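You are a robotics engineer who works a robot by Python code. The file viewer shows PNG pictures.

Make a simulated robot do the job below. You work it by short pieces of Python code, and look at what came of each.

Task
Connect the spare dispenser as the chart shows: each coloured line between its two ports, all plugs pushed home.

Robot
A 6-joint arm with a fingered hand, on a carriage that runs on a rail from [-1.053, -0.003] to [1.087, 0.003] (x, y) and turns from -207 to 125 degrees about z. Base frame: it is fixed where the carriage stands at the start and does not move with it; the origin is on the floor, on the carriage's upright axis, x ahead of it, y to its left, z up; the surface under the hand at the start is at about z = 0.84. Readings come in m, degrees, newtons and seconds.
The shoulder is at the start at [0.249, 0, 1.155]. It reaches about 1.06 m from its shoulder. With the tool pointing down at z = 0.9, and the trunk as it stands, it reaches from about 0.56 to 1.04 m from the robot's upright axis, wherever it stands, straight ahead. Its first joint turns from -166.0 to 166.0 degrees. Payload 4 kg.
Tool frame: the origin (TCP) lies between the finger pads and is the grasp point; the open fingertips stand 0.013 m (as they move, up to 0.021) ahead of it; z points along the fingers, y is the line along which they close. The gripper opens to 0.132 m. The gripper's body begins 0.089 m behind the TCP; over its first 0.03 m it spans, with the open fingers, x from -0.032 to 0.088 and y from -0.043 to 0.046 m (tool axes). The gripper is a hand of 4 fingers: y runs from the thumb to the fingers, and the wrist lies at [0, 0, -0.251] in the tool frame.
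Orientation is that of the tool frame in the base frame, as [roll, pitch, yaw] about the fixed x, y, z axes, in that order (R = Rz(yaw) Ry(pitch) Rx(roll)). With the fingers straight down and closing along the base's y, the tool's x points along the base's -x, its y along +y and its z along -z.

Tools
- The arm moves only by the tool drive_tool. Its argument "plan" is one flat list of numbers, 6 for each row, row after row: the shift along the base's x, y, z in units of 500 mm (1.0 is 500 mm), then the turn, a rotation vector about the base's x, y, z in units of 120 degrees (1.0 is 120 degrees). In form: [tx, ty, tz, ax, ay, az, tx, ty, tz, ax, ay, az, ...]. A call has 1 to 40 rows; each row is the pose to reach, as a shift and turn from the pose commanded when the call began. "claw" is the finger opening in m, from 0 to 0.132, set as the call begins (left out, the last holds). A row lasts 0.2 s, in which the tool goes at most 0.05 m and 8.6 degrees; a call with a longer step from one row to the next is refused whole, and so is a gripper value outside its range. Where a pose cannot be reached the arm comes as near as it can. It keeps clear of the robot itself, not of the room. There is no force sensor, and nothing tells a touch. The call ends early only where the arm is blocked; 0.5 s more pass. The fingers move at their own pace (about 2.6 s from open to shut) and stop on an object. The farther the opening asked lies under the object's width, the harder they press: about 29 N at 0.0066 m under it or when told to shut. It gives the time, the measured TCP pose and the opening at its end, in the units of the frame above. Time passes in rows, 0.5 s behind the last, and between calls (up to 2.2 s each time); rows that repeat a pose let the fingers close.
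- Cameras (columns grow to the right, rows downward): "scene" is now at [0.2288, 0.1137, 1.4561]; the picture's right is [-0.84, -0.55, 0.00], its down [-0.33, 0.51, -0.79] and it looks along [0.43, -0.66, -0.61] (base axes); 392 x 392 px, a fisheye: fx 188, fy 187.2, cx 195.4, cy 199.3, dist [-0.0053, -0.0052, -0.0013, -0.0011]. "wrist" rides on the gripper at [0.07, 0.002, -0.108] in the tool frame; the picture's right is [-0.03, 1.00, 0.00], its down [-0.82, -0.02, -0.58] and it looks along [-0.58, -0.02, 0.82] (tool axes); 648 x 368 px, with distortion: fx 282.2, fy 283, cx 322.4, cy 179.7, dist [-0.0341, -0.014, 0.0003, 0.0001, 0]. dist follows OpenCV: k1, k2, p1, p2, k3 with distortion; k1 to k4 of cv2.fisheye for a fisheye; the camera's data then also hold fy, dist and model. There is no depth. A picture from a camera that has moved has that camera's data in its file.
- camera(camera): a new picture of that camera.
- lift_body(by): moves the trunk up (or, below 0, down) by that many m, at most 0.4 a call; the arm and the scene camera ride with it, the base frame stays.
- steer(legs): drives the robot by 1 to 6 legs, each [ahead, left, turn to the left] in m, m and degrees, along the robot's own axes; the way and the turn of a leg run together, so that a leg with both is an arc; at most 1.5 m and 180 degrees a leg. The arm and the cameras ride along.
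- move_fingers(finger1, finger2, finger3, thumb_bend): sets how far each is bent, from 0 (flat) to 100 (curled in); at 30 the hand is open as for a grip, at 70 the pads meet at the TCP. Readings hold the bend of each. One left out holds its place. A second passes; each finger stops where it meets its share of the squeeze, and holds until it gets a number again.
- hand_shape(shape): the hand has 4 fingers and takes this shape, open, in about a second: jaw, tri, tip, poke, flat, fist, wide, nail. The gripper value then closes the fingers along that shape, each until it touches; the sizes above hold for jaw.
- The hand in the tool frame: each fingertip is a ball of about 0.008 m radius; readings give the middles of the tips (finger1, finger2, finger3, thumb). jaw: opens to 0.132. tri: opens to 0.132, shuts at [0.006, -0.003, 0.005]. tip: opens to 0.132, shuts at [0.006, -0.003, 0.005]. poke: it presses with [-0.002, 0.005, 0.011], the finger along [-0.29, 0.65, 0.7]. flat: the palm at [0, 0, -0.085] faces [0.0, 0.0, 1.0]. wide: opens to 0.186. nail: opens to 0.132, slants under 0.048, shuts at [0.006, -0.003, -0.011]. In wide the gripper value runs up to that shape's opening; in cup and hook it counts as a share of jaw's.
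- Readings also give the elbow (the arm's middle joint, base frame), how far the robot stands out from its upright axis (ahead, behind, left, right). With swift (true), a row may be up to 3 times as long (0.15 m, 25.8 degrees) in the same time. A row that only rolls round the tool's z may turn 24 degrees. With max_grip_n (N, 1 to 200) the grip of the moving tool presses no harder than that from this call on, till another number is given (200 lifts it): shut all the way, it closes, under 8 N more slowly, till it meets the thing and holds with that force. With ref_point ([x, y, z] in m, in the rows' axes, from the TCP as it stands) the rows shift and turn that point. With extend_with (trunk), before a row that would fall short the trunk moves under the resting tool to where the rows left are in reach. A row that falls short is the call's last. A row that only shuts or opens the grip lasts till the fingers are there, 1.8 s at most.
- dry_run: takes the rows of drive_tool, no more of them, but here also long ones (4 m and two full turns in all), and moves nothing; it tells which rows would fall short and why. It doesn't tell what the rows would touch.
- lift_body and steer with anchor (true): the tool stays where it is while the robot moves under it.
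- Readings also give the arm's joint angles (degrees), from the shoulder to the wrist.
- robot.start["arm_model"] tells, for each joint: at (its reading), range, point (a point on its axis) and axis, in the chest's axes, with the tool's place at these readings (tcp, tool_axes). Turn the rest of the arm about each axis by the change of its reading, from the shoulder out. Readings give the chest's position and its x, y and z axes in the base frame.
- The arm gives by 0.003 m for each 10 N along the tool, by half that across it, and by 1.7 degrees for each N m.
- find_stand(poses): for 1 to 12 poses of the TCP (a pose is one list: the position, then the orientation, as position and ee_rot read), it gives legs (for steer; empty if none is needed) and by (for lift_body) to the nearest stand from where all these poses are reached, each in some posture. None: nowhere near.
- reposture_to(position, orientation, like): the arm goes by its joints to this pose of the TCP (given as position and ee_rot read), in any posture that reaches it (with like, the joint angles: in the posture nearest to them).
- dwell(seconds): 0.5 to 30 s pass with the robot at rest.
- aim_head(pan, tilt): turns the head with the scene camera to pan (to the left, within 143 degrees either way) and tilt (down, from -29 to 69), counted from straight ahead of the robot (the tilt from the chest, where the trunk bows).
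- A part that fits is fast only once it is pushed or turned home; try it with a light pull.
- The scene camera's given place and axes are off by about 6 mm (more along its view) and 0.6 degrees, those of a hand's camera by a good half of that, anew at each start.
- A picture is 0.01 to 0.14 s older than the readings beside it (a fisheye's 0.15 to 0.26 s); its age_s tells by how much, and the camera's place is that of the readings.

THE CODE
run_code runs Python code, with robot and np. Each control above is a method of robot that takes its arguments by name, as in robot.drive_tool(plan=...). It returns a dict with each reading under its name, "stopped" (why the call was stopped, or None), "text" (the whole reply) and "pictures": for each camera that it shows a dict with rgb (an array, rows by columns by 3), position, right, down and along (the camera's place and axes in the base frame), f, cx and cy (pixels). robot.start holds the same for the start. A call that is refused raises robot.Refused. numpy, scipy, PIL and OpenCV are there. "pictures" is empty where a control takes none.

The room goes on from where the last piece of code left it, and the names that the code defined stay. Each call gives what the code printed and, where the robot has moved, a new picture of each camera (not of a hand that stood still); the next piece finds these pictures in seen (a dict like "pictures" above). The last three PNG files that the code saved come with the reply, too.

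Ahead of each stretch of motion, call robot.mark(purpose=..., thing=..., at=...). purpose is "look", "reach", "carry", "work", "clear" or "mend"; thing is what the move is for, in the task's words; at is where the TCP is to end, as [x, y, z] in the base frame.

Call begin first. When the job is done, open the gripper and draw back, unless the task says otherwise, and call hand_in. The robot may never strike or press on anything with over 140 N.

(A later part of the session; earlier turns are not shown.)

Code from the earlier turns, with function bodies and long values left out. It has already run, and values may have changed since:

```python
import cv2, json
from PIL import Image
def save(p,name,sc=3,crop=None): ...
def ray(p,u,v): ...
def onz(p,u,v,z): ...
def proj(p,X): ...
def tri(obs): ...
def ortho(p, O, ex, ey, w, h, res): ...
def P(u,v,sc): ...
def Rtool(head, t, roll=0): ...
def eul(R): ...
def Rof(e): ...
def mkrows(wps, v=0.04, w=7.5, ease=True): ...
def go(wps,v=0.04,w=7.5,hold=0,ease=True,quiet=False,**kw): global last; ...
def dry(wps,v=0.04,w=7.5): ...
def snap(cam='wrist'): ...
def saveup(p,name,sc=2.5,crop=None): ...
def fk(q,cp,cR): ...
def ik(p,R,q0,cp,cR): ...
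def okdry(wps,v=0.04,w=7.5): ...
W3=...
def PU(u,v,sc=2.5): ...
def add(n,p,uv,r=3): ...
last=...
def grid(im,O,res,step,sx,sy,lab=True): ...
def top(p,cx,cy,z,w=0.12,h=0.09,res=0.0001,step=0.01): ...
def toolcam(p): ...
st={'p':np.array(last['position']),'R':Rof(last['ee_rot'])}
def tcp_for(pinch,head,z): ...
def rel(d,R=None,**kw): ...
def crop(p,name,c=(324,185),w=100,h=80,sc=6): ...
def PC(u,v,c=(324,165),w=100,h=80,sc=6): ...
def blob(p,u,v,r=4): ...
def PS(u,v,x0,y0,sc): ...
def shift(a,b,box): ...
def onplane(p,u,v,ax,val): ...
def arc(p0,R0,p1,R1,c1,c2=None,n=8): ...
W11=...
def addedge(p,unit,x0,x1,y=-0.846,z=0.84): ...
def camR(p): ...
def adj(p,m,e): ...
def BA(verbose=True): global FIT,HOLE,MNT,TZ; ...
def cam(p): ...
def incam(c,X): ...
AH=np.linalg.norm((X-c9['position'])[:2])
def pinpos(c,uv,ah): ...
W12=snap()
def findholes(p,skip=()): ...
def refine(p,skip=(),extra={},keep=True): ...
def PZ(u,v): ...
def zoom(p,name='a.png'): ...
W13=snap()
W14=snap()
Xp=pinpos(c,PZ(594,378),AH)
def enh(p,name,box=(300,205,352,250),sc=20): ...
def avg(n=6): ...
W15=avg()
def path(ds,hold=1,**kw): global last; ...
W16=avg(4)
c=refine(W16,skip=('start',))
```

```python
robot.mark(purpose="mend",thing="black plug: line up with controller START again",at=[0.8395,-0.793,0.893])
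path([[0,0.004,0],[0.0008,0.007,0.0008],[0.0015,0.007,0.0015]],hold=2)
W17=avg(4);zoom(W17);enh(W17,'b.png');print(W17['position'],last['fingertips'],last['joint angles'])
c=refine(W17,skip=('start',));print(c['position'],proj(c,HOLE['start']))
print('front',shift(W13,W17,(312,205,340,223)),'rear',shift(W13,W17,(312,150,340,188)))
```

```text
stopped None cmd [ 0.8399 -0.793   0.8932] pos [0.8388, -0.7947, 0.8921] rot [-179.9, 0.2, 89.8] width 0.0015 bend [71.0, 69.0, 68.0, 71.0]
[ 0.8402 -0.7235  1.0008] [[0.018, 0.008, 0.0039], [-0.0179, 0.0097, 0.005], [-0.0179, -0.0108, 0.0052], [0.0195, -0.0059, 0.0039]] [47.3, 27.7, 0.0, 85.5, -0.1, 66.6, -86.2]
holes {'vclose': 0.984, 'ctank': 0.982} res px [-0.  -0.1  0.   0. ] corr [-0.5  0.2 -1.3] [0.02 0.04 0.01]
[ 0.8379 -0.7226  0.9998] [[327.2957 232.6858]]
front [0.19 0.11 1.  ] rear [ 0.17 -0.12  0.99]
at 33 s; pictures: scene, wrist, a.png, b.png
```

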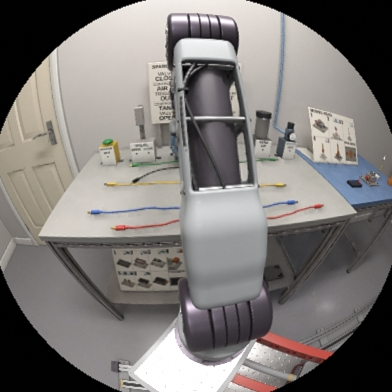

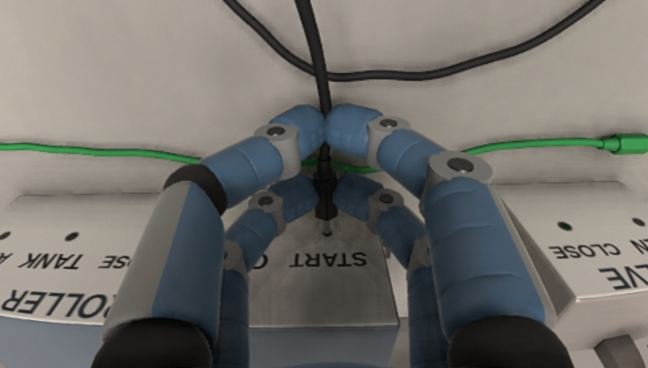

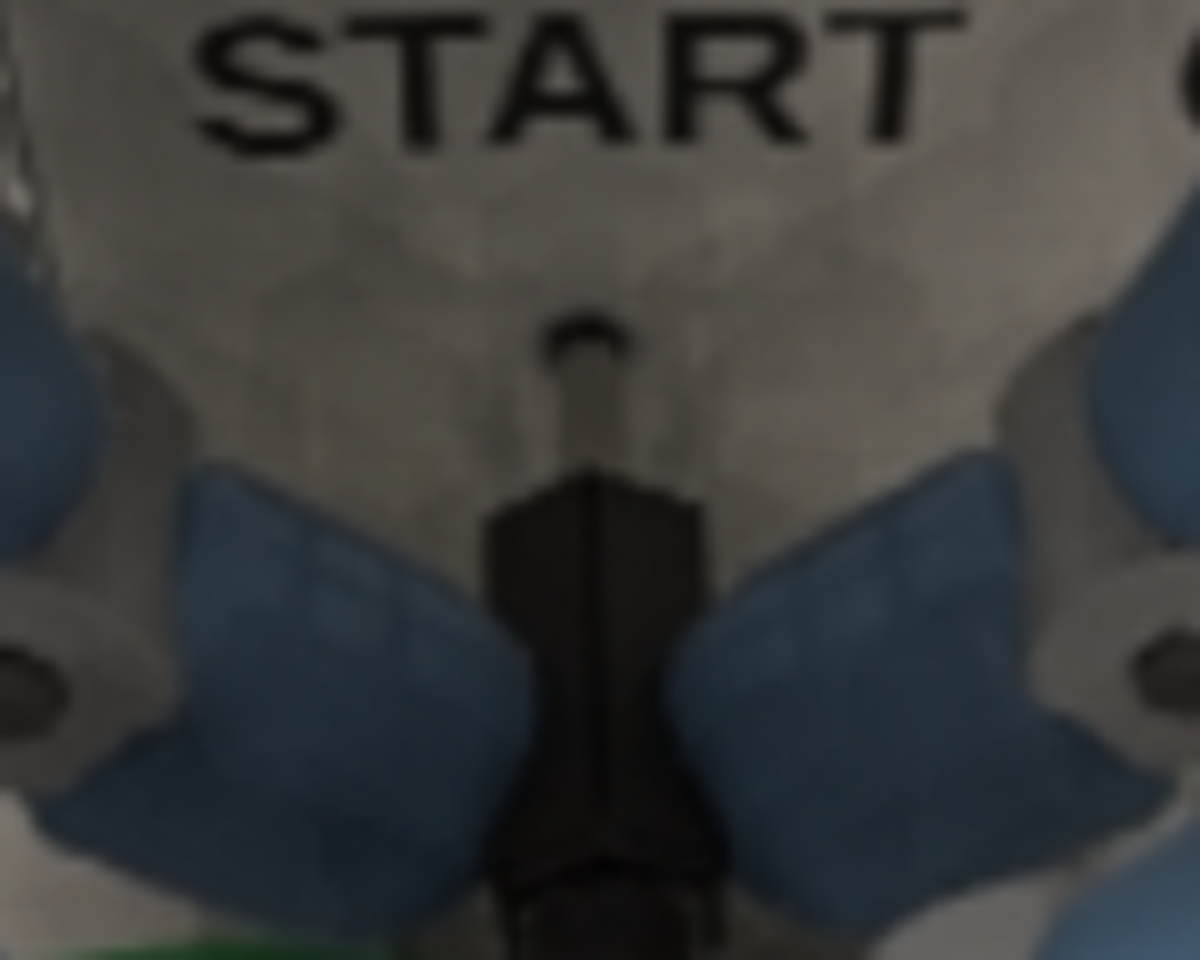

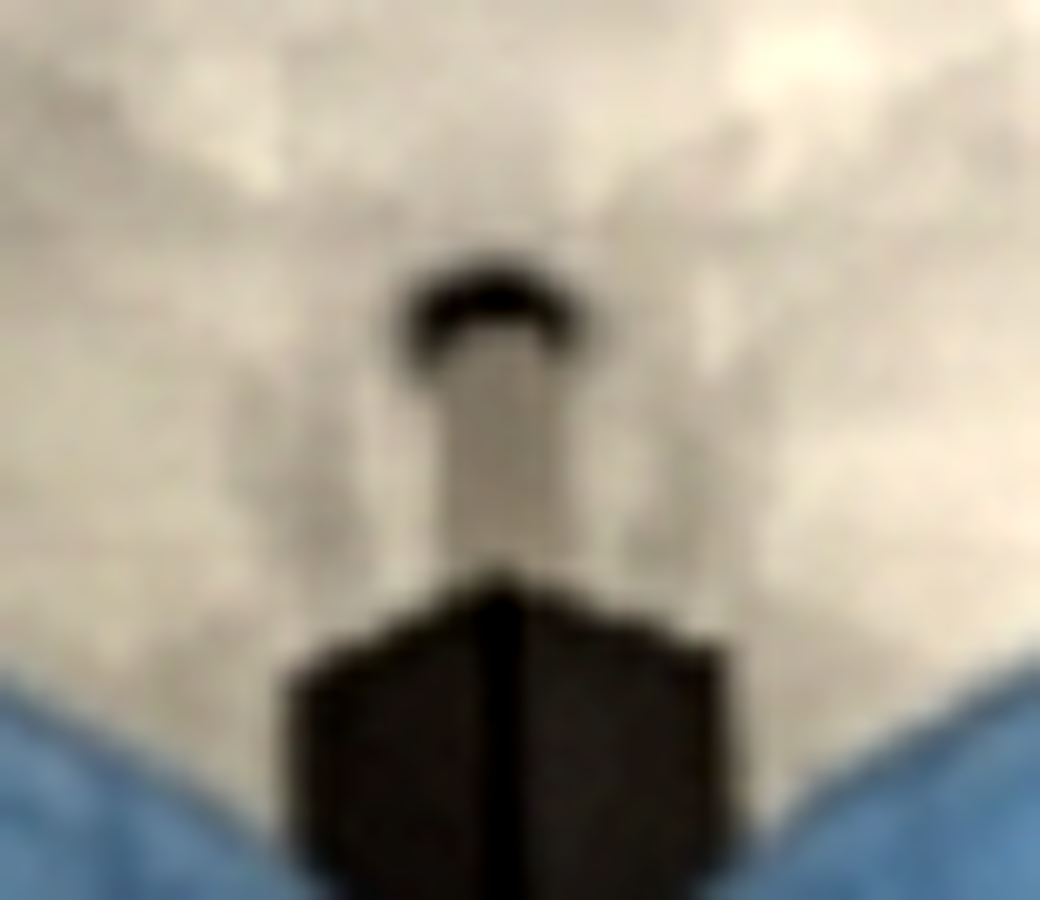

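```python
robot.mark(purpose="work",thing="black plug into controller START",at=[0.839,-0.812,0.892])
path([[0,-0.002,0],[0,-0.004,0],[0,-0.0065,0]],hold=1)
W18=avg(4);zoom(W18);enh(W18,'b.png');print(W18['position'],last['fingertips'],last['joint angles'])
c=refine(W18,skip=('start',));print(c['position'],proj(c,HOLE['start']))
print('front',shift(W13,W18,(312,205,340,223)),'rear',shift(W13,W18,(312,150,340,188)))
```

```text
stopped None cmd [ 0.8399 -0.7995  0.8932] pos [0.8383, -0.7988, 0.8924] rot [-179.8, 0.1, 89.9] width 0.0015 bend [71.0, 69.0, 68.0, 71.0]
[ 0.8401 -0.7287  1.0002] [[0.018, 0.008, 0.0039], [-0.0179, 0.0097, 0.005], [-0.0179, -0.0108, 0.0052], [0.0195, -0.0059, 0.0039]] [47.3, 28.5, 0.0, 84.2, -0.1, 67.3, -86.3]
holes {'vclose': 0.98, 'ctank': 0.983} res px [ 0.  0.  0. -0.] corr [ 0.1  0.  -0.2] [ 0.   -0.03 -0.02]
[ 0.8384 -0.728   1.0003] [[326.5449 226.3515]]
front [0.31 0.27 0.99] rear [ 0.13 -1.45  0.9 ]
at 34 s; pictures: scene, wrist, a.png, b.png
```

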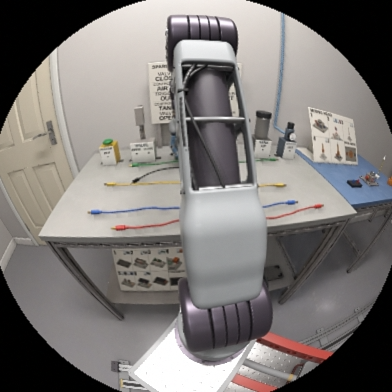

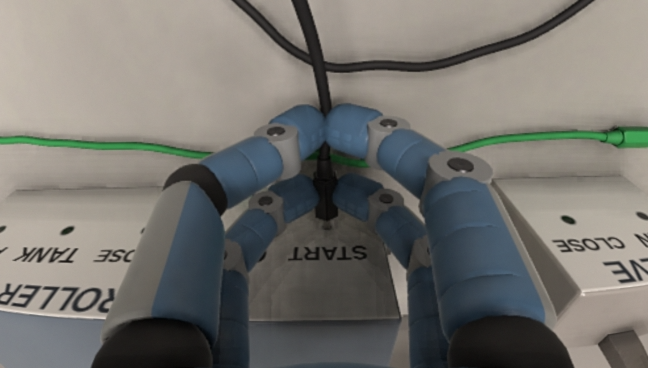

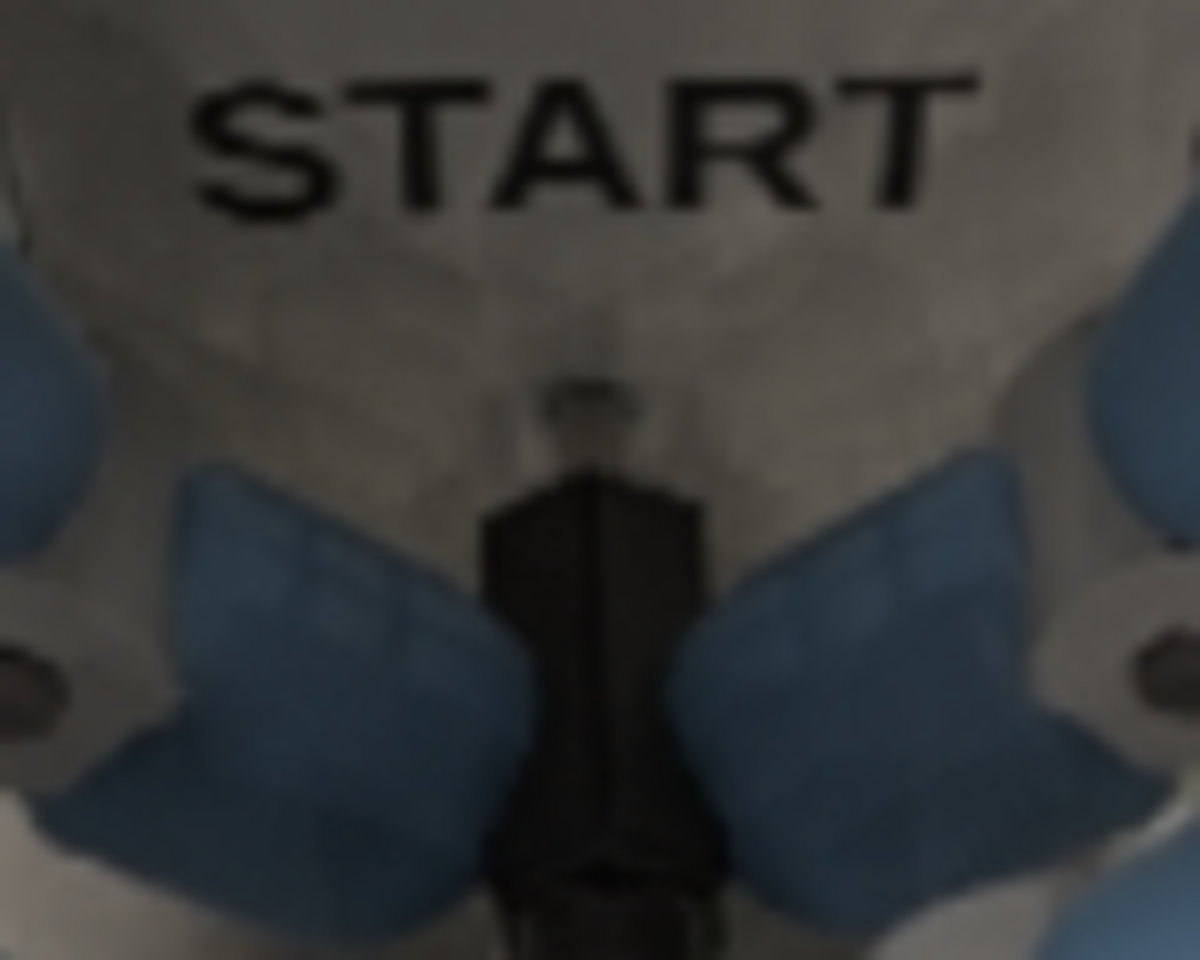

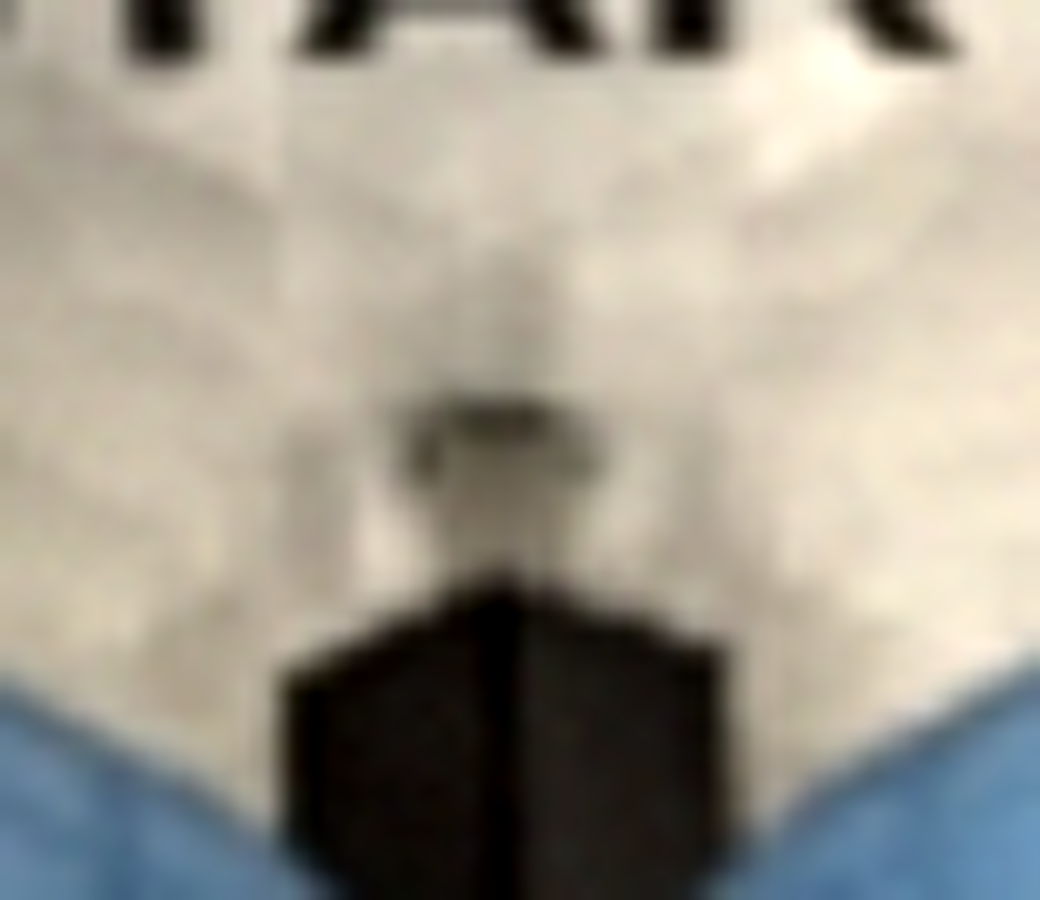

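```python
path([[0,-0.003,0],[0,-0.006,0],[0,-0.009,0],[0,-0.0115,0],[0,-0.013,0]],hold=1)
W19=avg(4);zoom(W19);saveup(W19,'b.png');print(W19['position'],last['fingertips'],last['joint angles'])
c=refine(W19,skip=('start',));print(c['position'],proj(c,HOLE['start']),proj(c,HOLE['start']+[0,0,0.0063]),PZ(594,470))
print('front',shift(W18,W19,(312,205,340,223)))
```

```text
stopped None cmd [ 0.8399 -0.8125  0.8932] pos [0.8393, -0.8086, 0.8923] rot [-179.8, 0.0, 89.9] width 0.0016 bend [71.0, 69.0, 68.0, 71.0]
[ 0.8412 -0.7377  1.0002] [[0.018, 0.008, 0.0039], [-0.0179, 0.0097, 0.005], [-0.0179, -0.0108, 0.0052], [0.0198, -0.0061, 0.0054]] [47.3, 29.9, 0.0, 81.8, -0.1, 68.3, -86.3]
holes {'vclose': 0.977, 'cclose': 0.977, 'ctank': 0.979} res px [-0.1  0.   0.   0.  -0.  -0. ] corr [-1.3 -1.2 -0.3] [-0.01  0.05 -0.04]
[ 0.8381 -0.7383  1.0002] [[326.3356 213.2865]] [[326.4965 221.3938]] (326.05, 220.45)
front [ 0.06 -0.06  0.97]
at 35 s; pictures: scene, wrist, a.png, b.png
```

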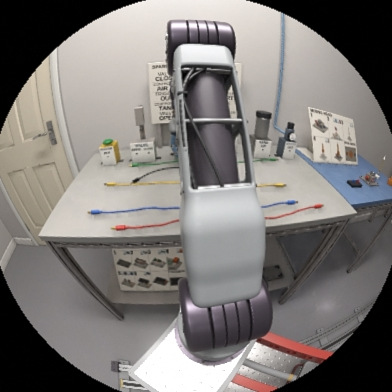

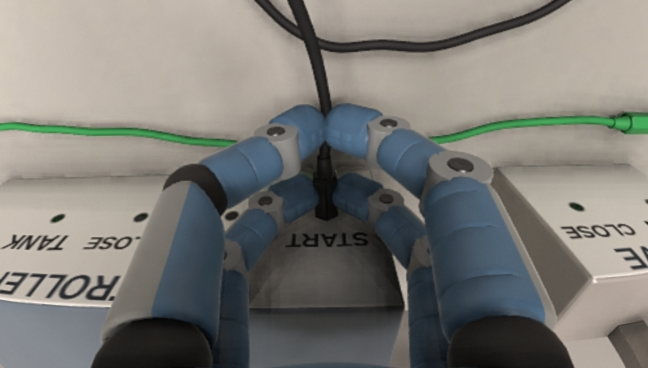

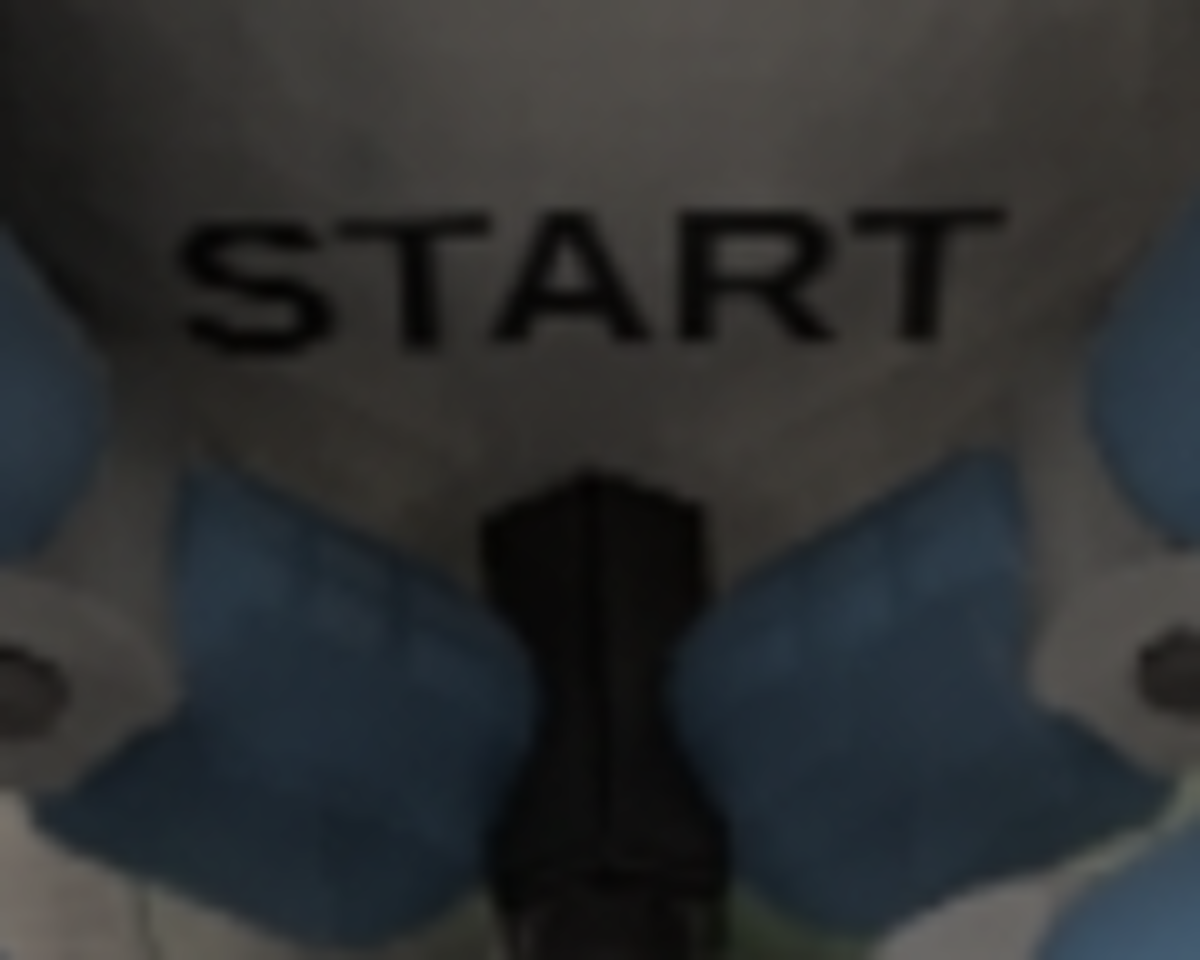

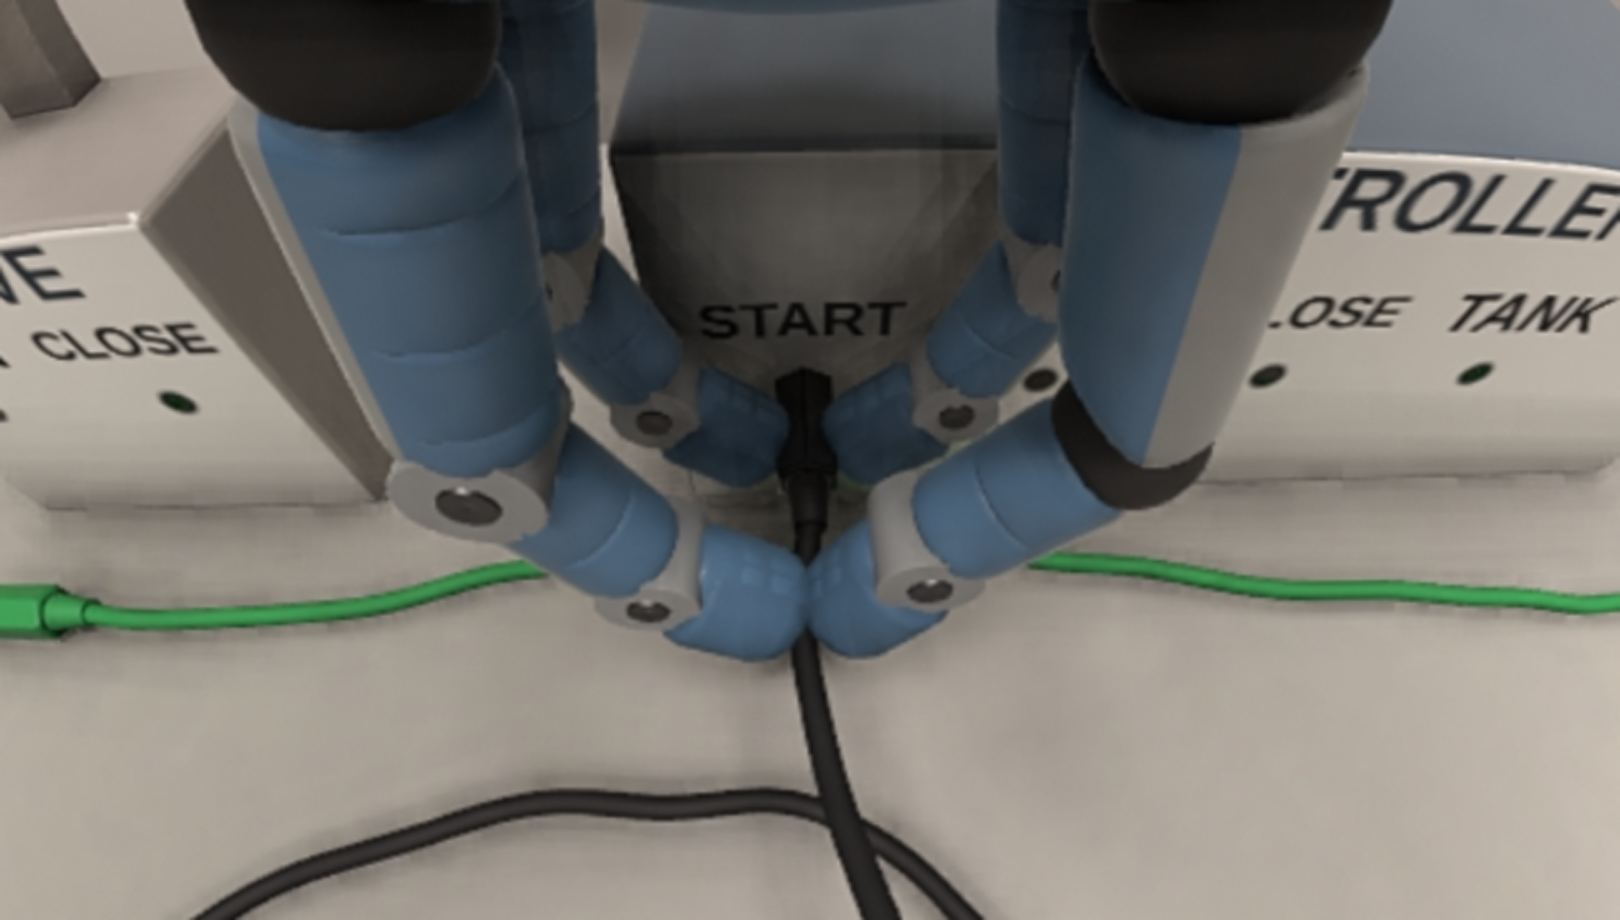

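```python
path([[0,-0.0015,0],[0,-0.003,0]],hold=1)
W20=avg(4);zoom(W20);print(W20['position'],last['fingertips'],last['joint angles'])
c=refine(W20,skip=('start',));print(c['position'],proj(c,HOLE['start']),proj(c,HOLE['start']+[0,0,0.0063]),PZ(594,470))
print('front',shift(W19,W20,(312,205,340,223)),'label',shift(W19,W20,(283,230,368,250)))
```

```text
stopped None cmd [ 0.8399 -0.8155  0.8932] pos [0.8394, -0.8099, 0.8913] rot [-179.8, -0.3, 89.8] width 0.0016 bend [71.0, 69.0, 68.0, 71.0]
[ 0.8416 -0.7394  1.0002] [[0.018, 0.008, 0.0039], [-0.0179, 0.0097, 0.005], [-0.0179, -0.0108, 0.0052], [0.0198, -0.0061, 0.0054]] [47.3, 30.3, 0.0, 81.3, -0.1, 68.8, -86.2]
holes {'vclose': 0.979, 'cclose': 0.98, 'ctank': 0.977} res px [-0.  -0.  -0.1  0.   0.1 -0. ] corr [-0.8 -0.6 -0.2] [-0.01  0.02 -0.  ]
[ 0.839  -0.7393  1.0003] [[325.354 212.836]] [[325.4625 220.9256]] (326.05, 220.45)
front [-0.62 -0.51  0.99] label [-0.86 -0.44  0.96]
at 36 s; pictures: scene, wrist, a.png
```

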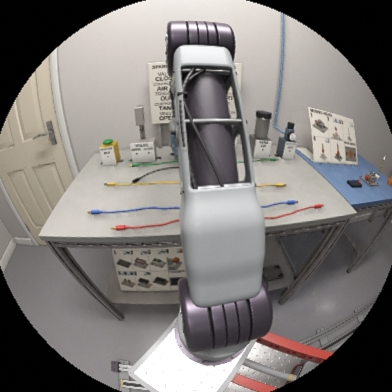

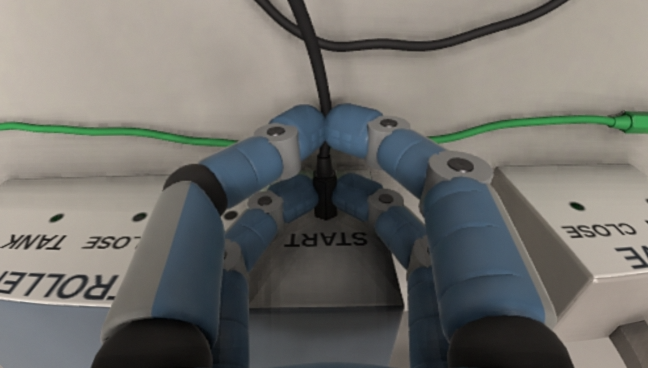

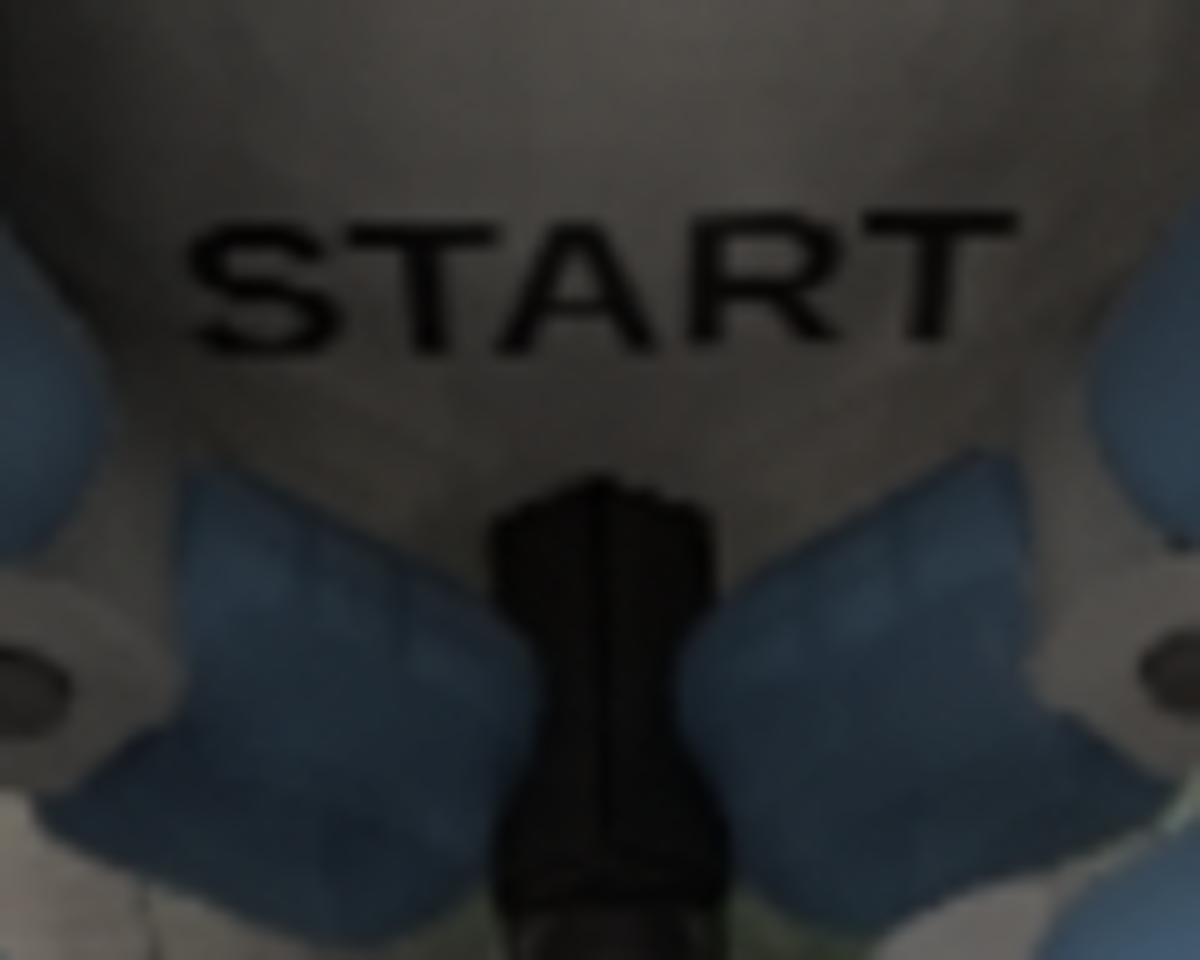

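```python
path([[0,0.003,0],[0,0.006,0],[0,0.0085,0]],hold=1)
W21=avg(4);zoom(W21);print(W21['position'],last['fingertips'],last['joint angles'])
c=refine(W21,skip=('start',));print(c['position'],proj(c,HOLE['start']),proj(c,HOLE['start']+[0,0,0.0063]))
print('front',shift(W20,W21,(312,205,340,223)),'label',shift(W20,W21,(283,230,368,250)))
```

```text
stopped None cmd [ 0.8399 -0.807   0.8932] pos [0.8401, -0.8085, 0.8908] rot [-179.9, 0.2, 89.8] width 0.0016 bend [71.0, 69.0, 68.0, 71.0]
[ 0.8405 -0.7373  0.9998] [[0.018, 0.008, 0.0039], [-0.0179, 0.0097, 0.005], [-0.0179, -0.0108, 0.0052], [0.0198, -0.0061, 0.0054]] [47.3, 29.6, 0.0, 82.3, -0.1, 67.9, -86.2]
holes {'vclose': 0.979, 'cclose': 0.975, 'ctank': 0.977} res px [-0. -0.  0.  0. -0.  0.] corr [-0.3 -0.6  0.1] [-0.01  0.02 -0.  ]
[ 0.8384 -0.7373  1.0002] [[325.8624 213.4594]] [[326.0086 221.5734]]
front [0.28 0.89 0.99] label [0.39 0.66 0.95]
at 37 s; pictures: scene, wrist, a.png
```

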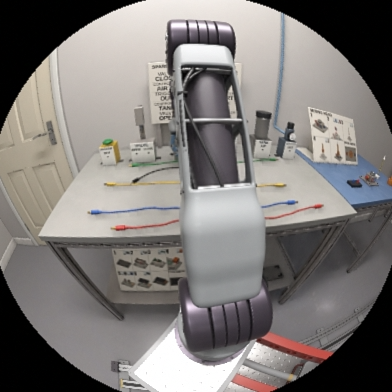

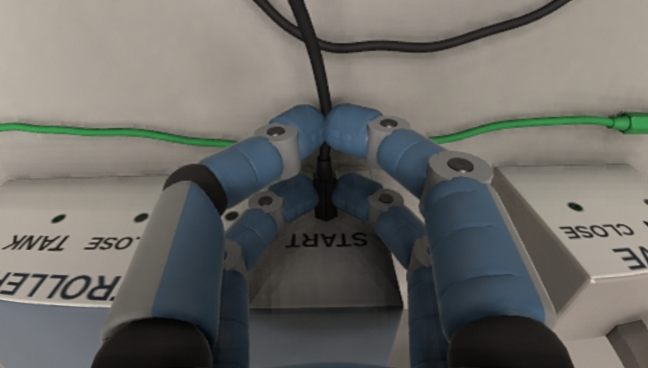

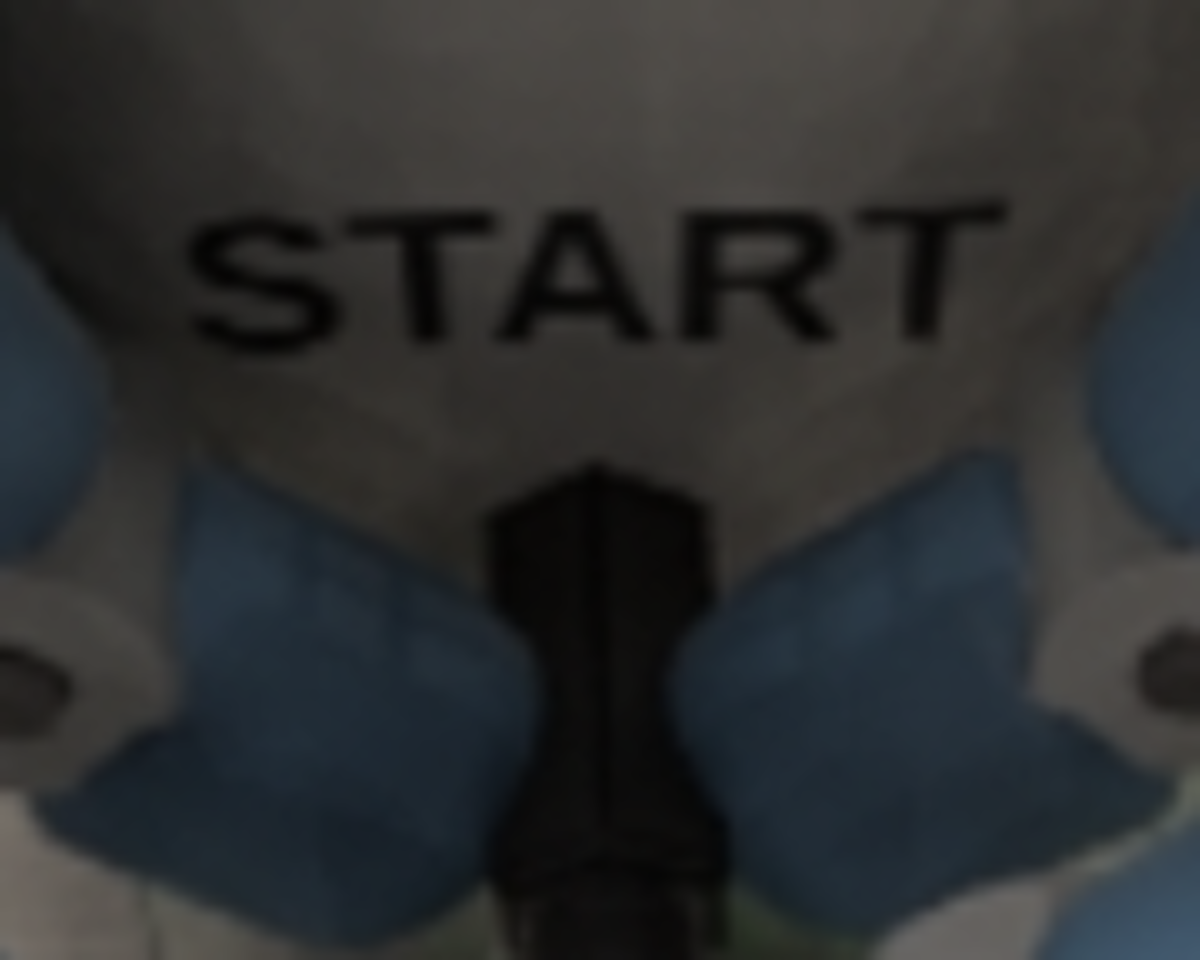

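```python
def savg(n=6):
    ps=[snap('scene') for _ in range(n)];p=ps[-1];p['rgb']=np.mean([q['rgb'].astype(float) for q in ps],0).round().astype(np.uint8);return p
S6=savg()
Image.fromarray(top(S6,1.0,-0.65,0.848,0.6,0.5,0.0005,0.05)).save('a.png')
Image.fromarray(top(cam(W11),0.95,-0.72,0.848,0.4,0.3,0.0004,0.05)).save('b.png')
Image.fromarray(top(W3,0.95,-0.72,0.848,0.4,0.3,0.0004,0.05)).save('c.png')
```

```text
at 37 s; pictures: a.png, b.png, c.png
```

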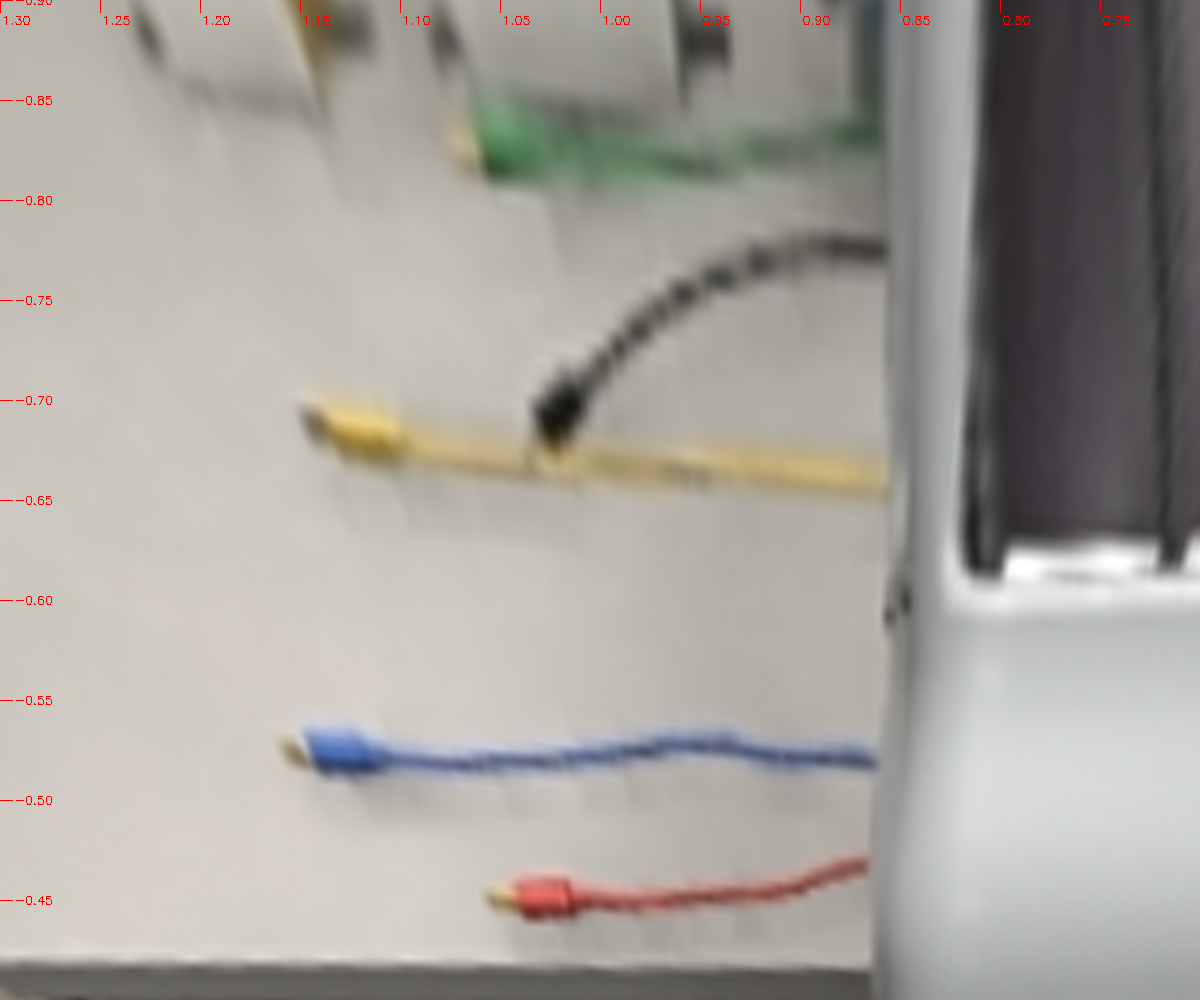

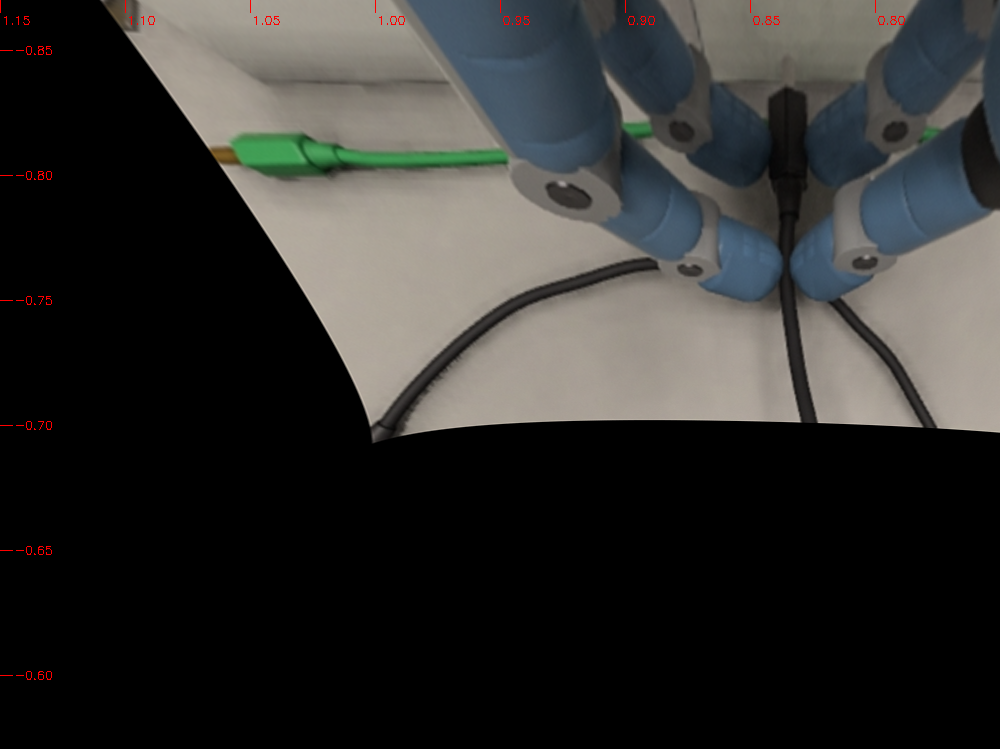

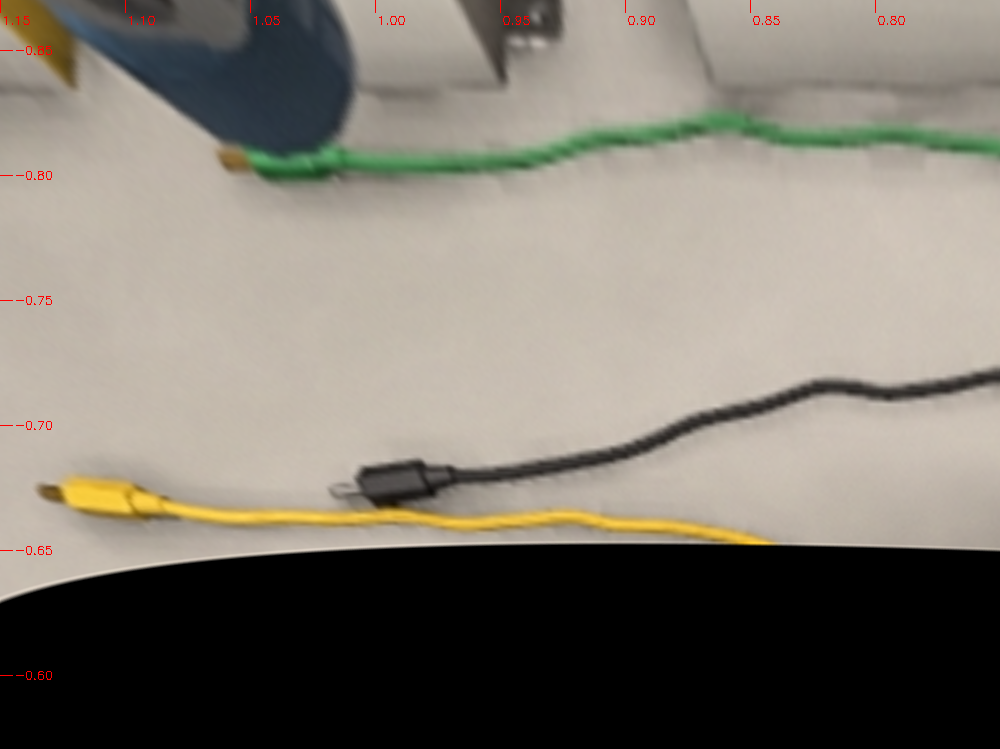

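```python
def release(up=0.05,back=0.012):
    robot.mark(purpose="clear",thing="let go of the seated plug",at=[float(a) for a in st['p']+[0,back,up]])
    path([[0,-0.0015,0],[0,-0.0015,0],[0,-0.0015,0],[0,0.001,0.008],[0,back*.6,up*.5],[0,back,up]],hold=0,claw=0.026)
release()
W22=snap();saveup(W22,'b.png')
wp=arc(st['p'],st['R'],[0.992,-0.70,0.915],Rtool(12,0),[0.86,-0.75,0.97],[0.97,-0.70,0.96],8)
if okdry(wp):
    robot.mark(purpose="reach",thing="far plug of the black line",at=[0.995,-0.695,0.854])
    go(wp,claw=0.04)
    W23=avg(3);saveup(W23,'a.png')
    Image.fromarray(top(cam(W23),1.0,-0.70,TZ+0.006,0.16,0.13,0.00015)).save('c.png')
```

```text
stopped None cmd [ 0.8399 -0.795   0.9432] pos [0.8369, -0.7956, 0.9415] rot [-179.9, 0.3, 89.9] width 0.0278 bend [62.0, 62.0, 62.0, 62.0]
rows 16 stopped None pos [0.9914, -0.7007, 0.9124] err mm [-0.6 -0.7 -2.6] rot err [-0.   0.2 -0. ] width 0.0405 bend [58.0, 58.0, 58.0, 58.0] J [29.9, 19.1, 0.0, 95.7, -0.2, 65.2, -171.0]
at 42 s; pictures: scene, wrist, b.png, a.png, c.png
```

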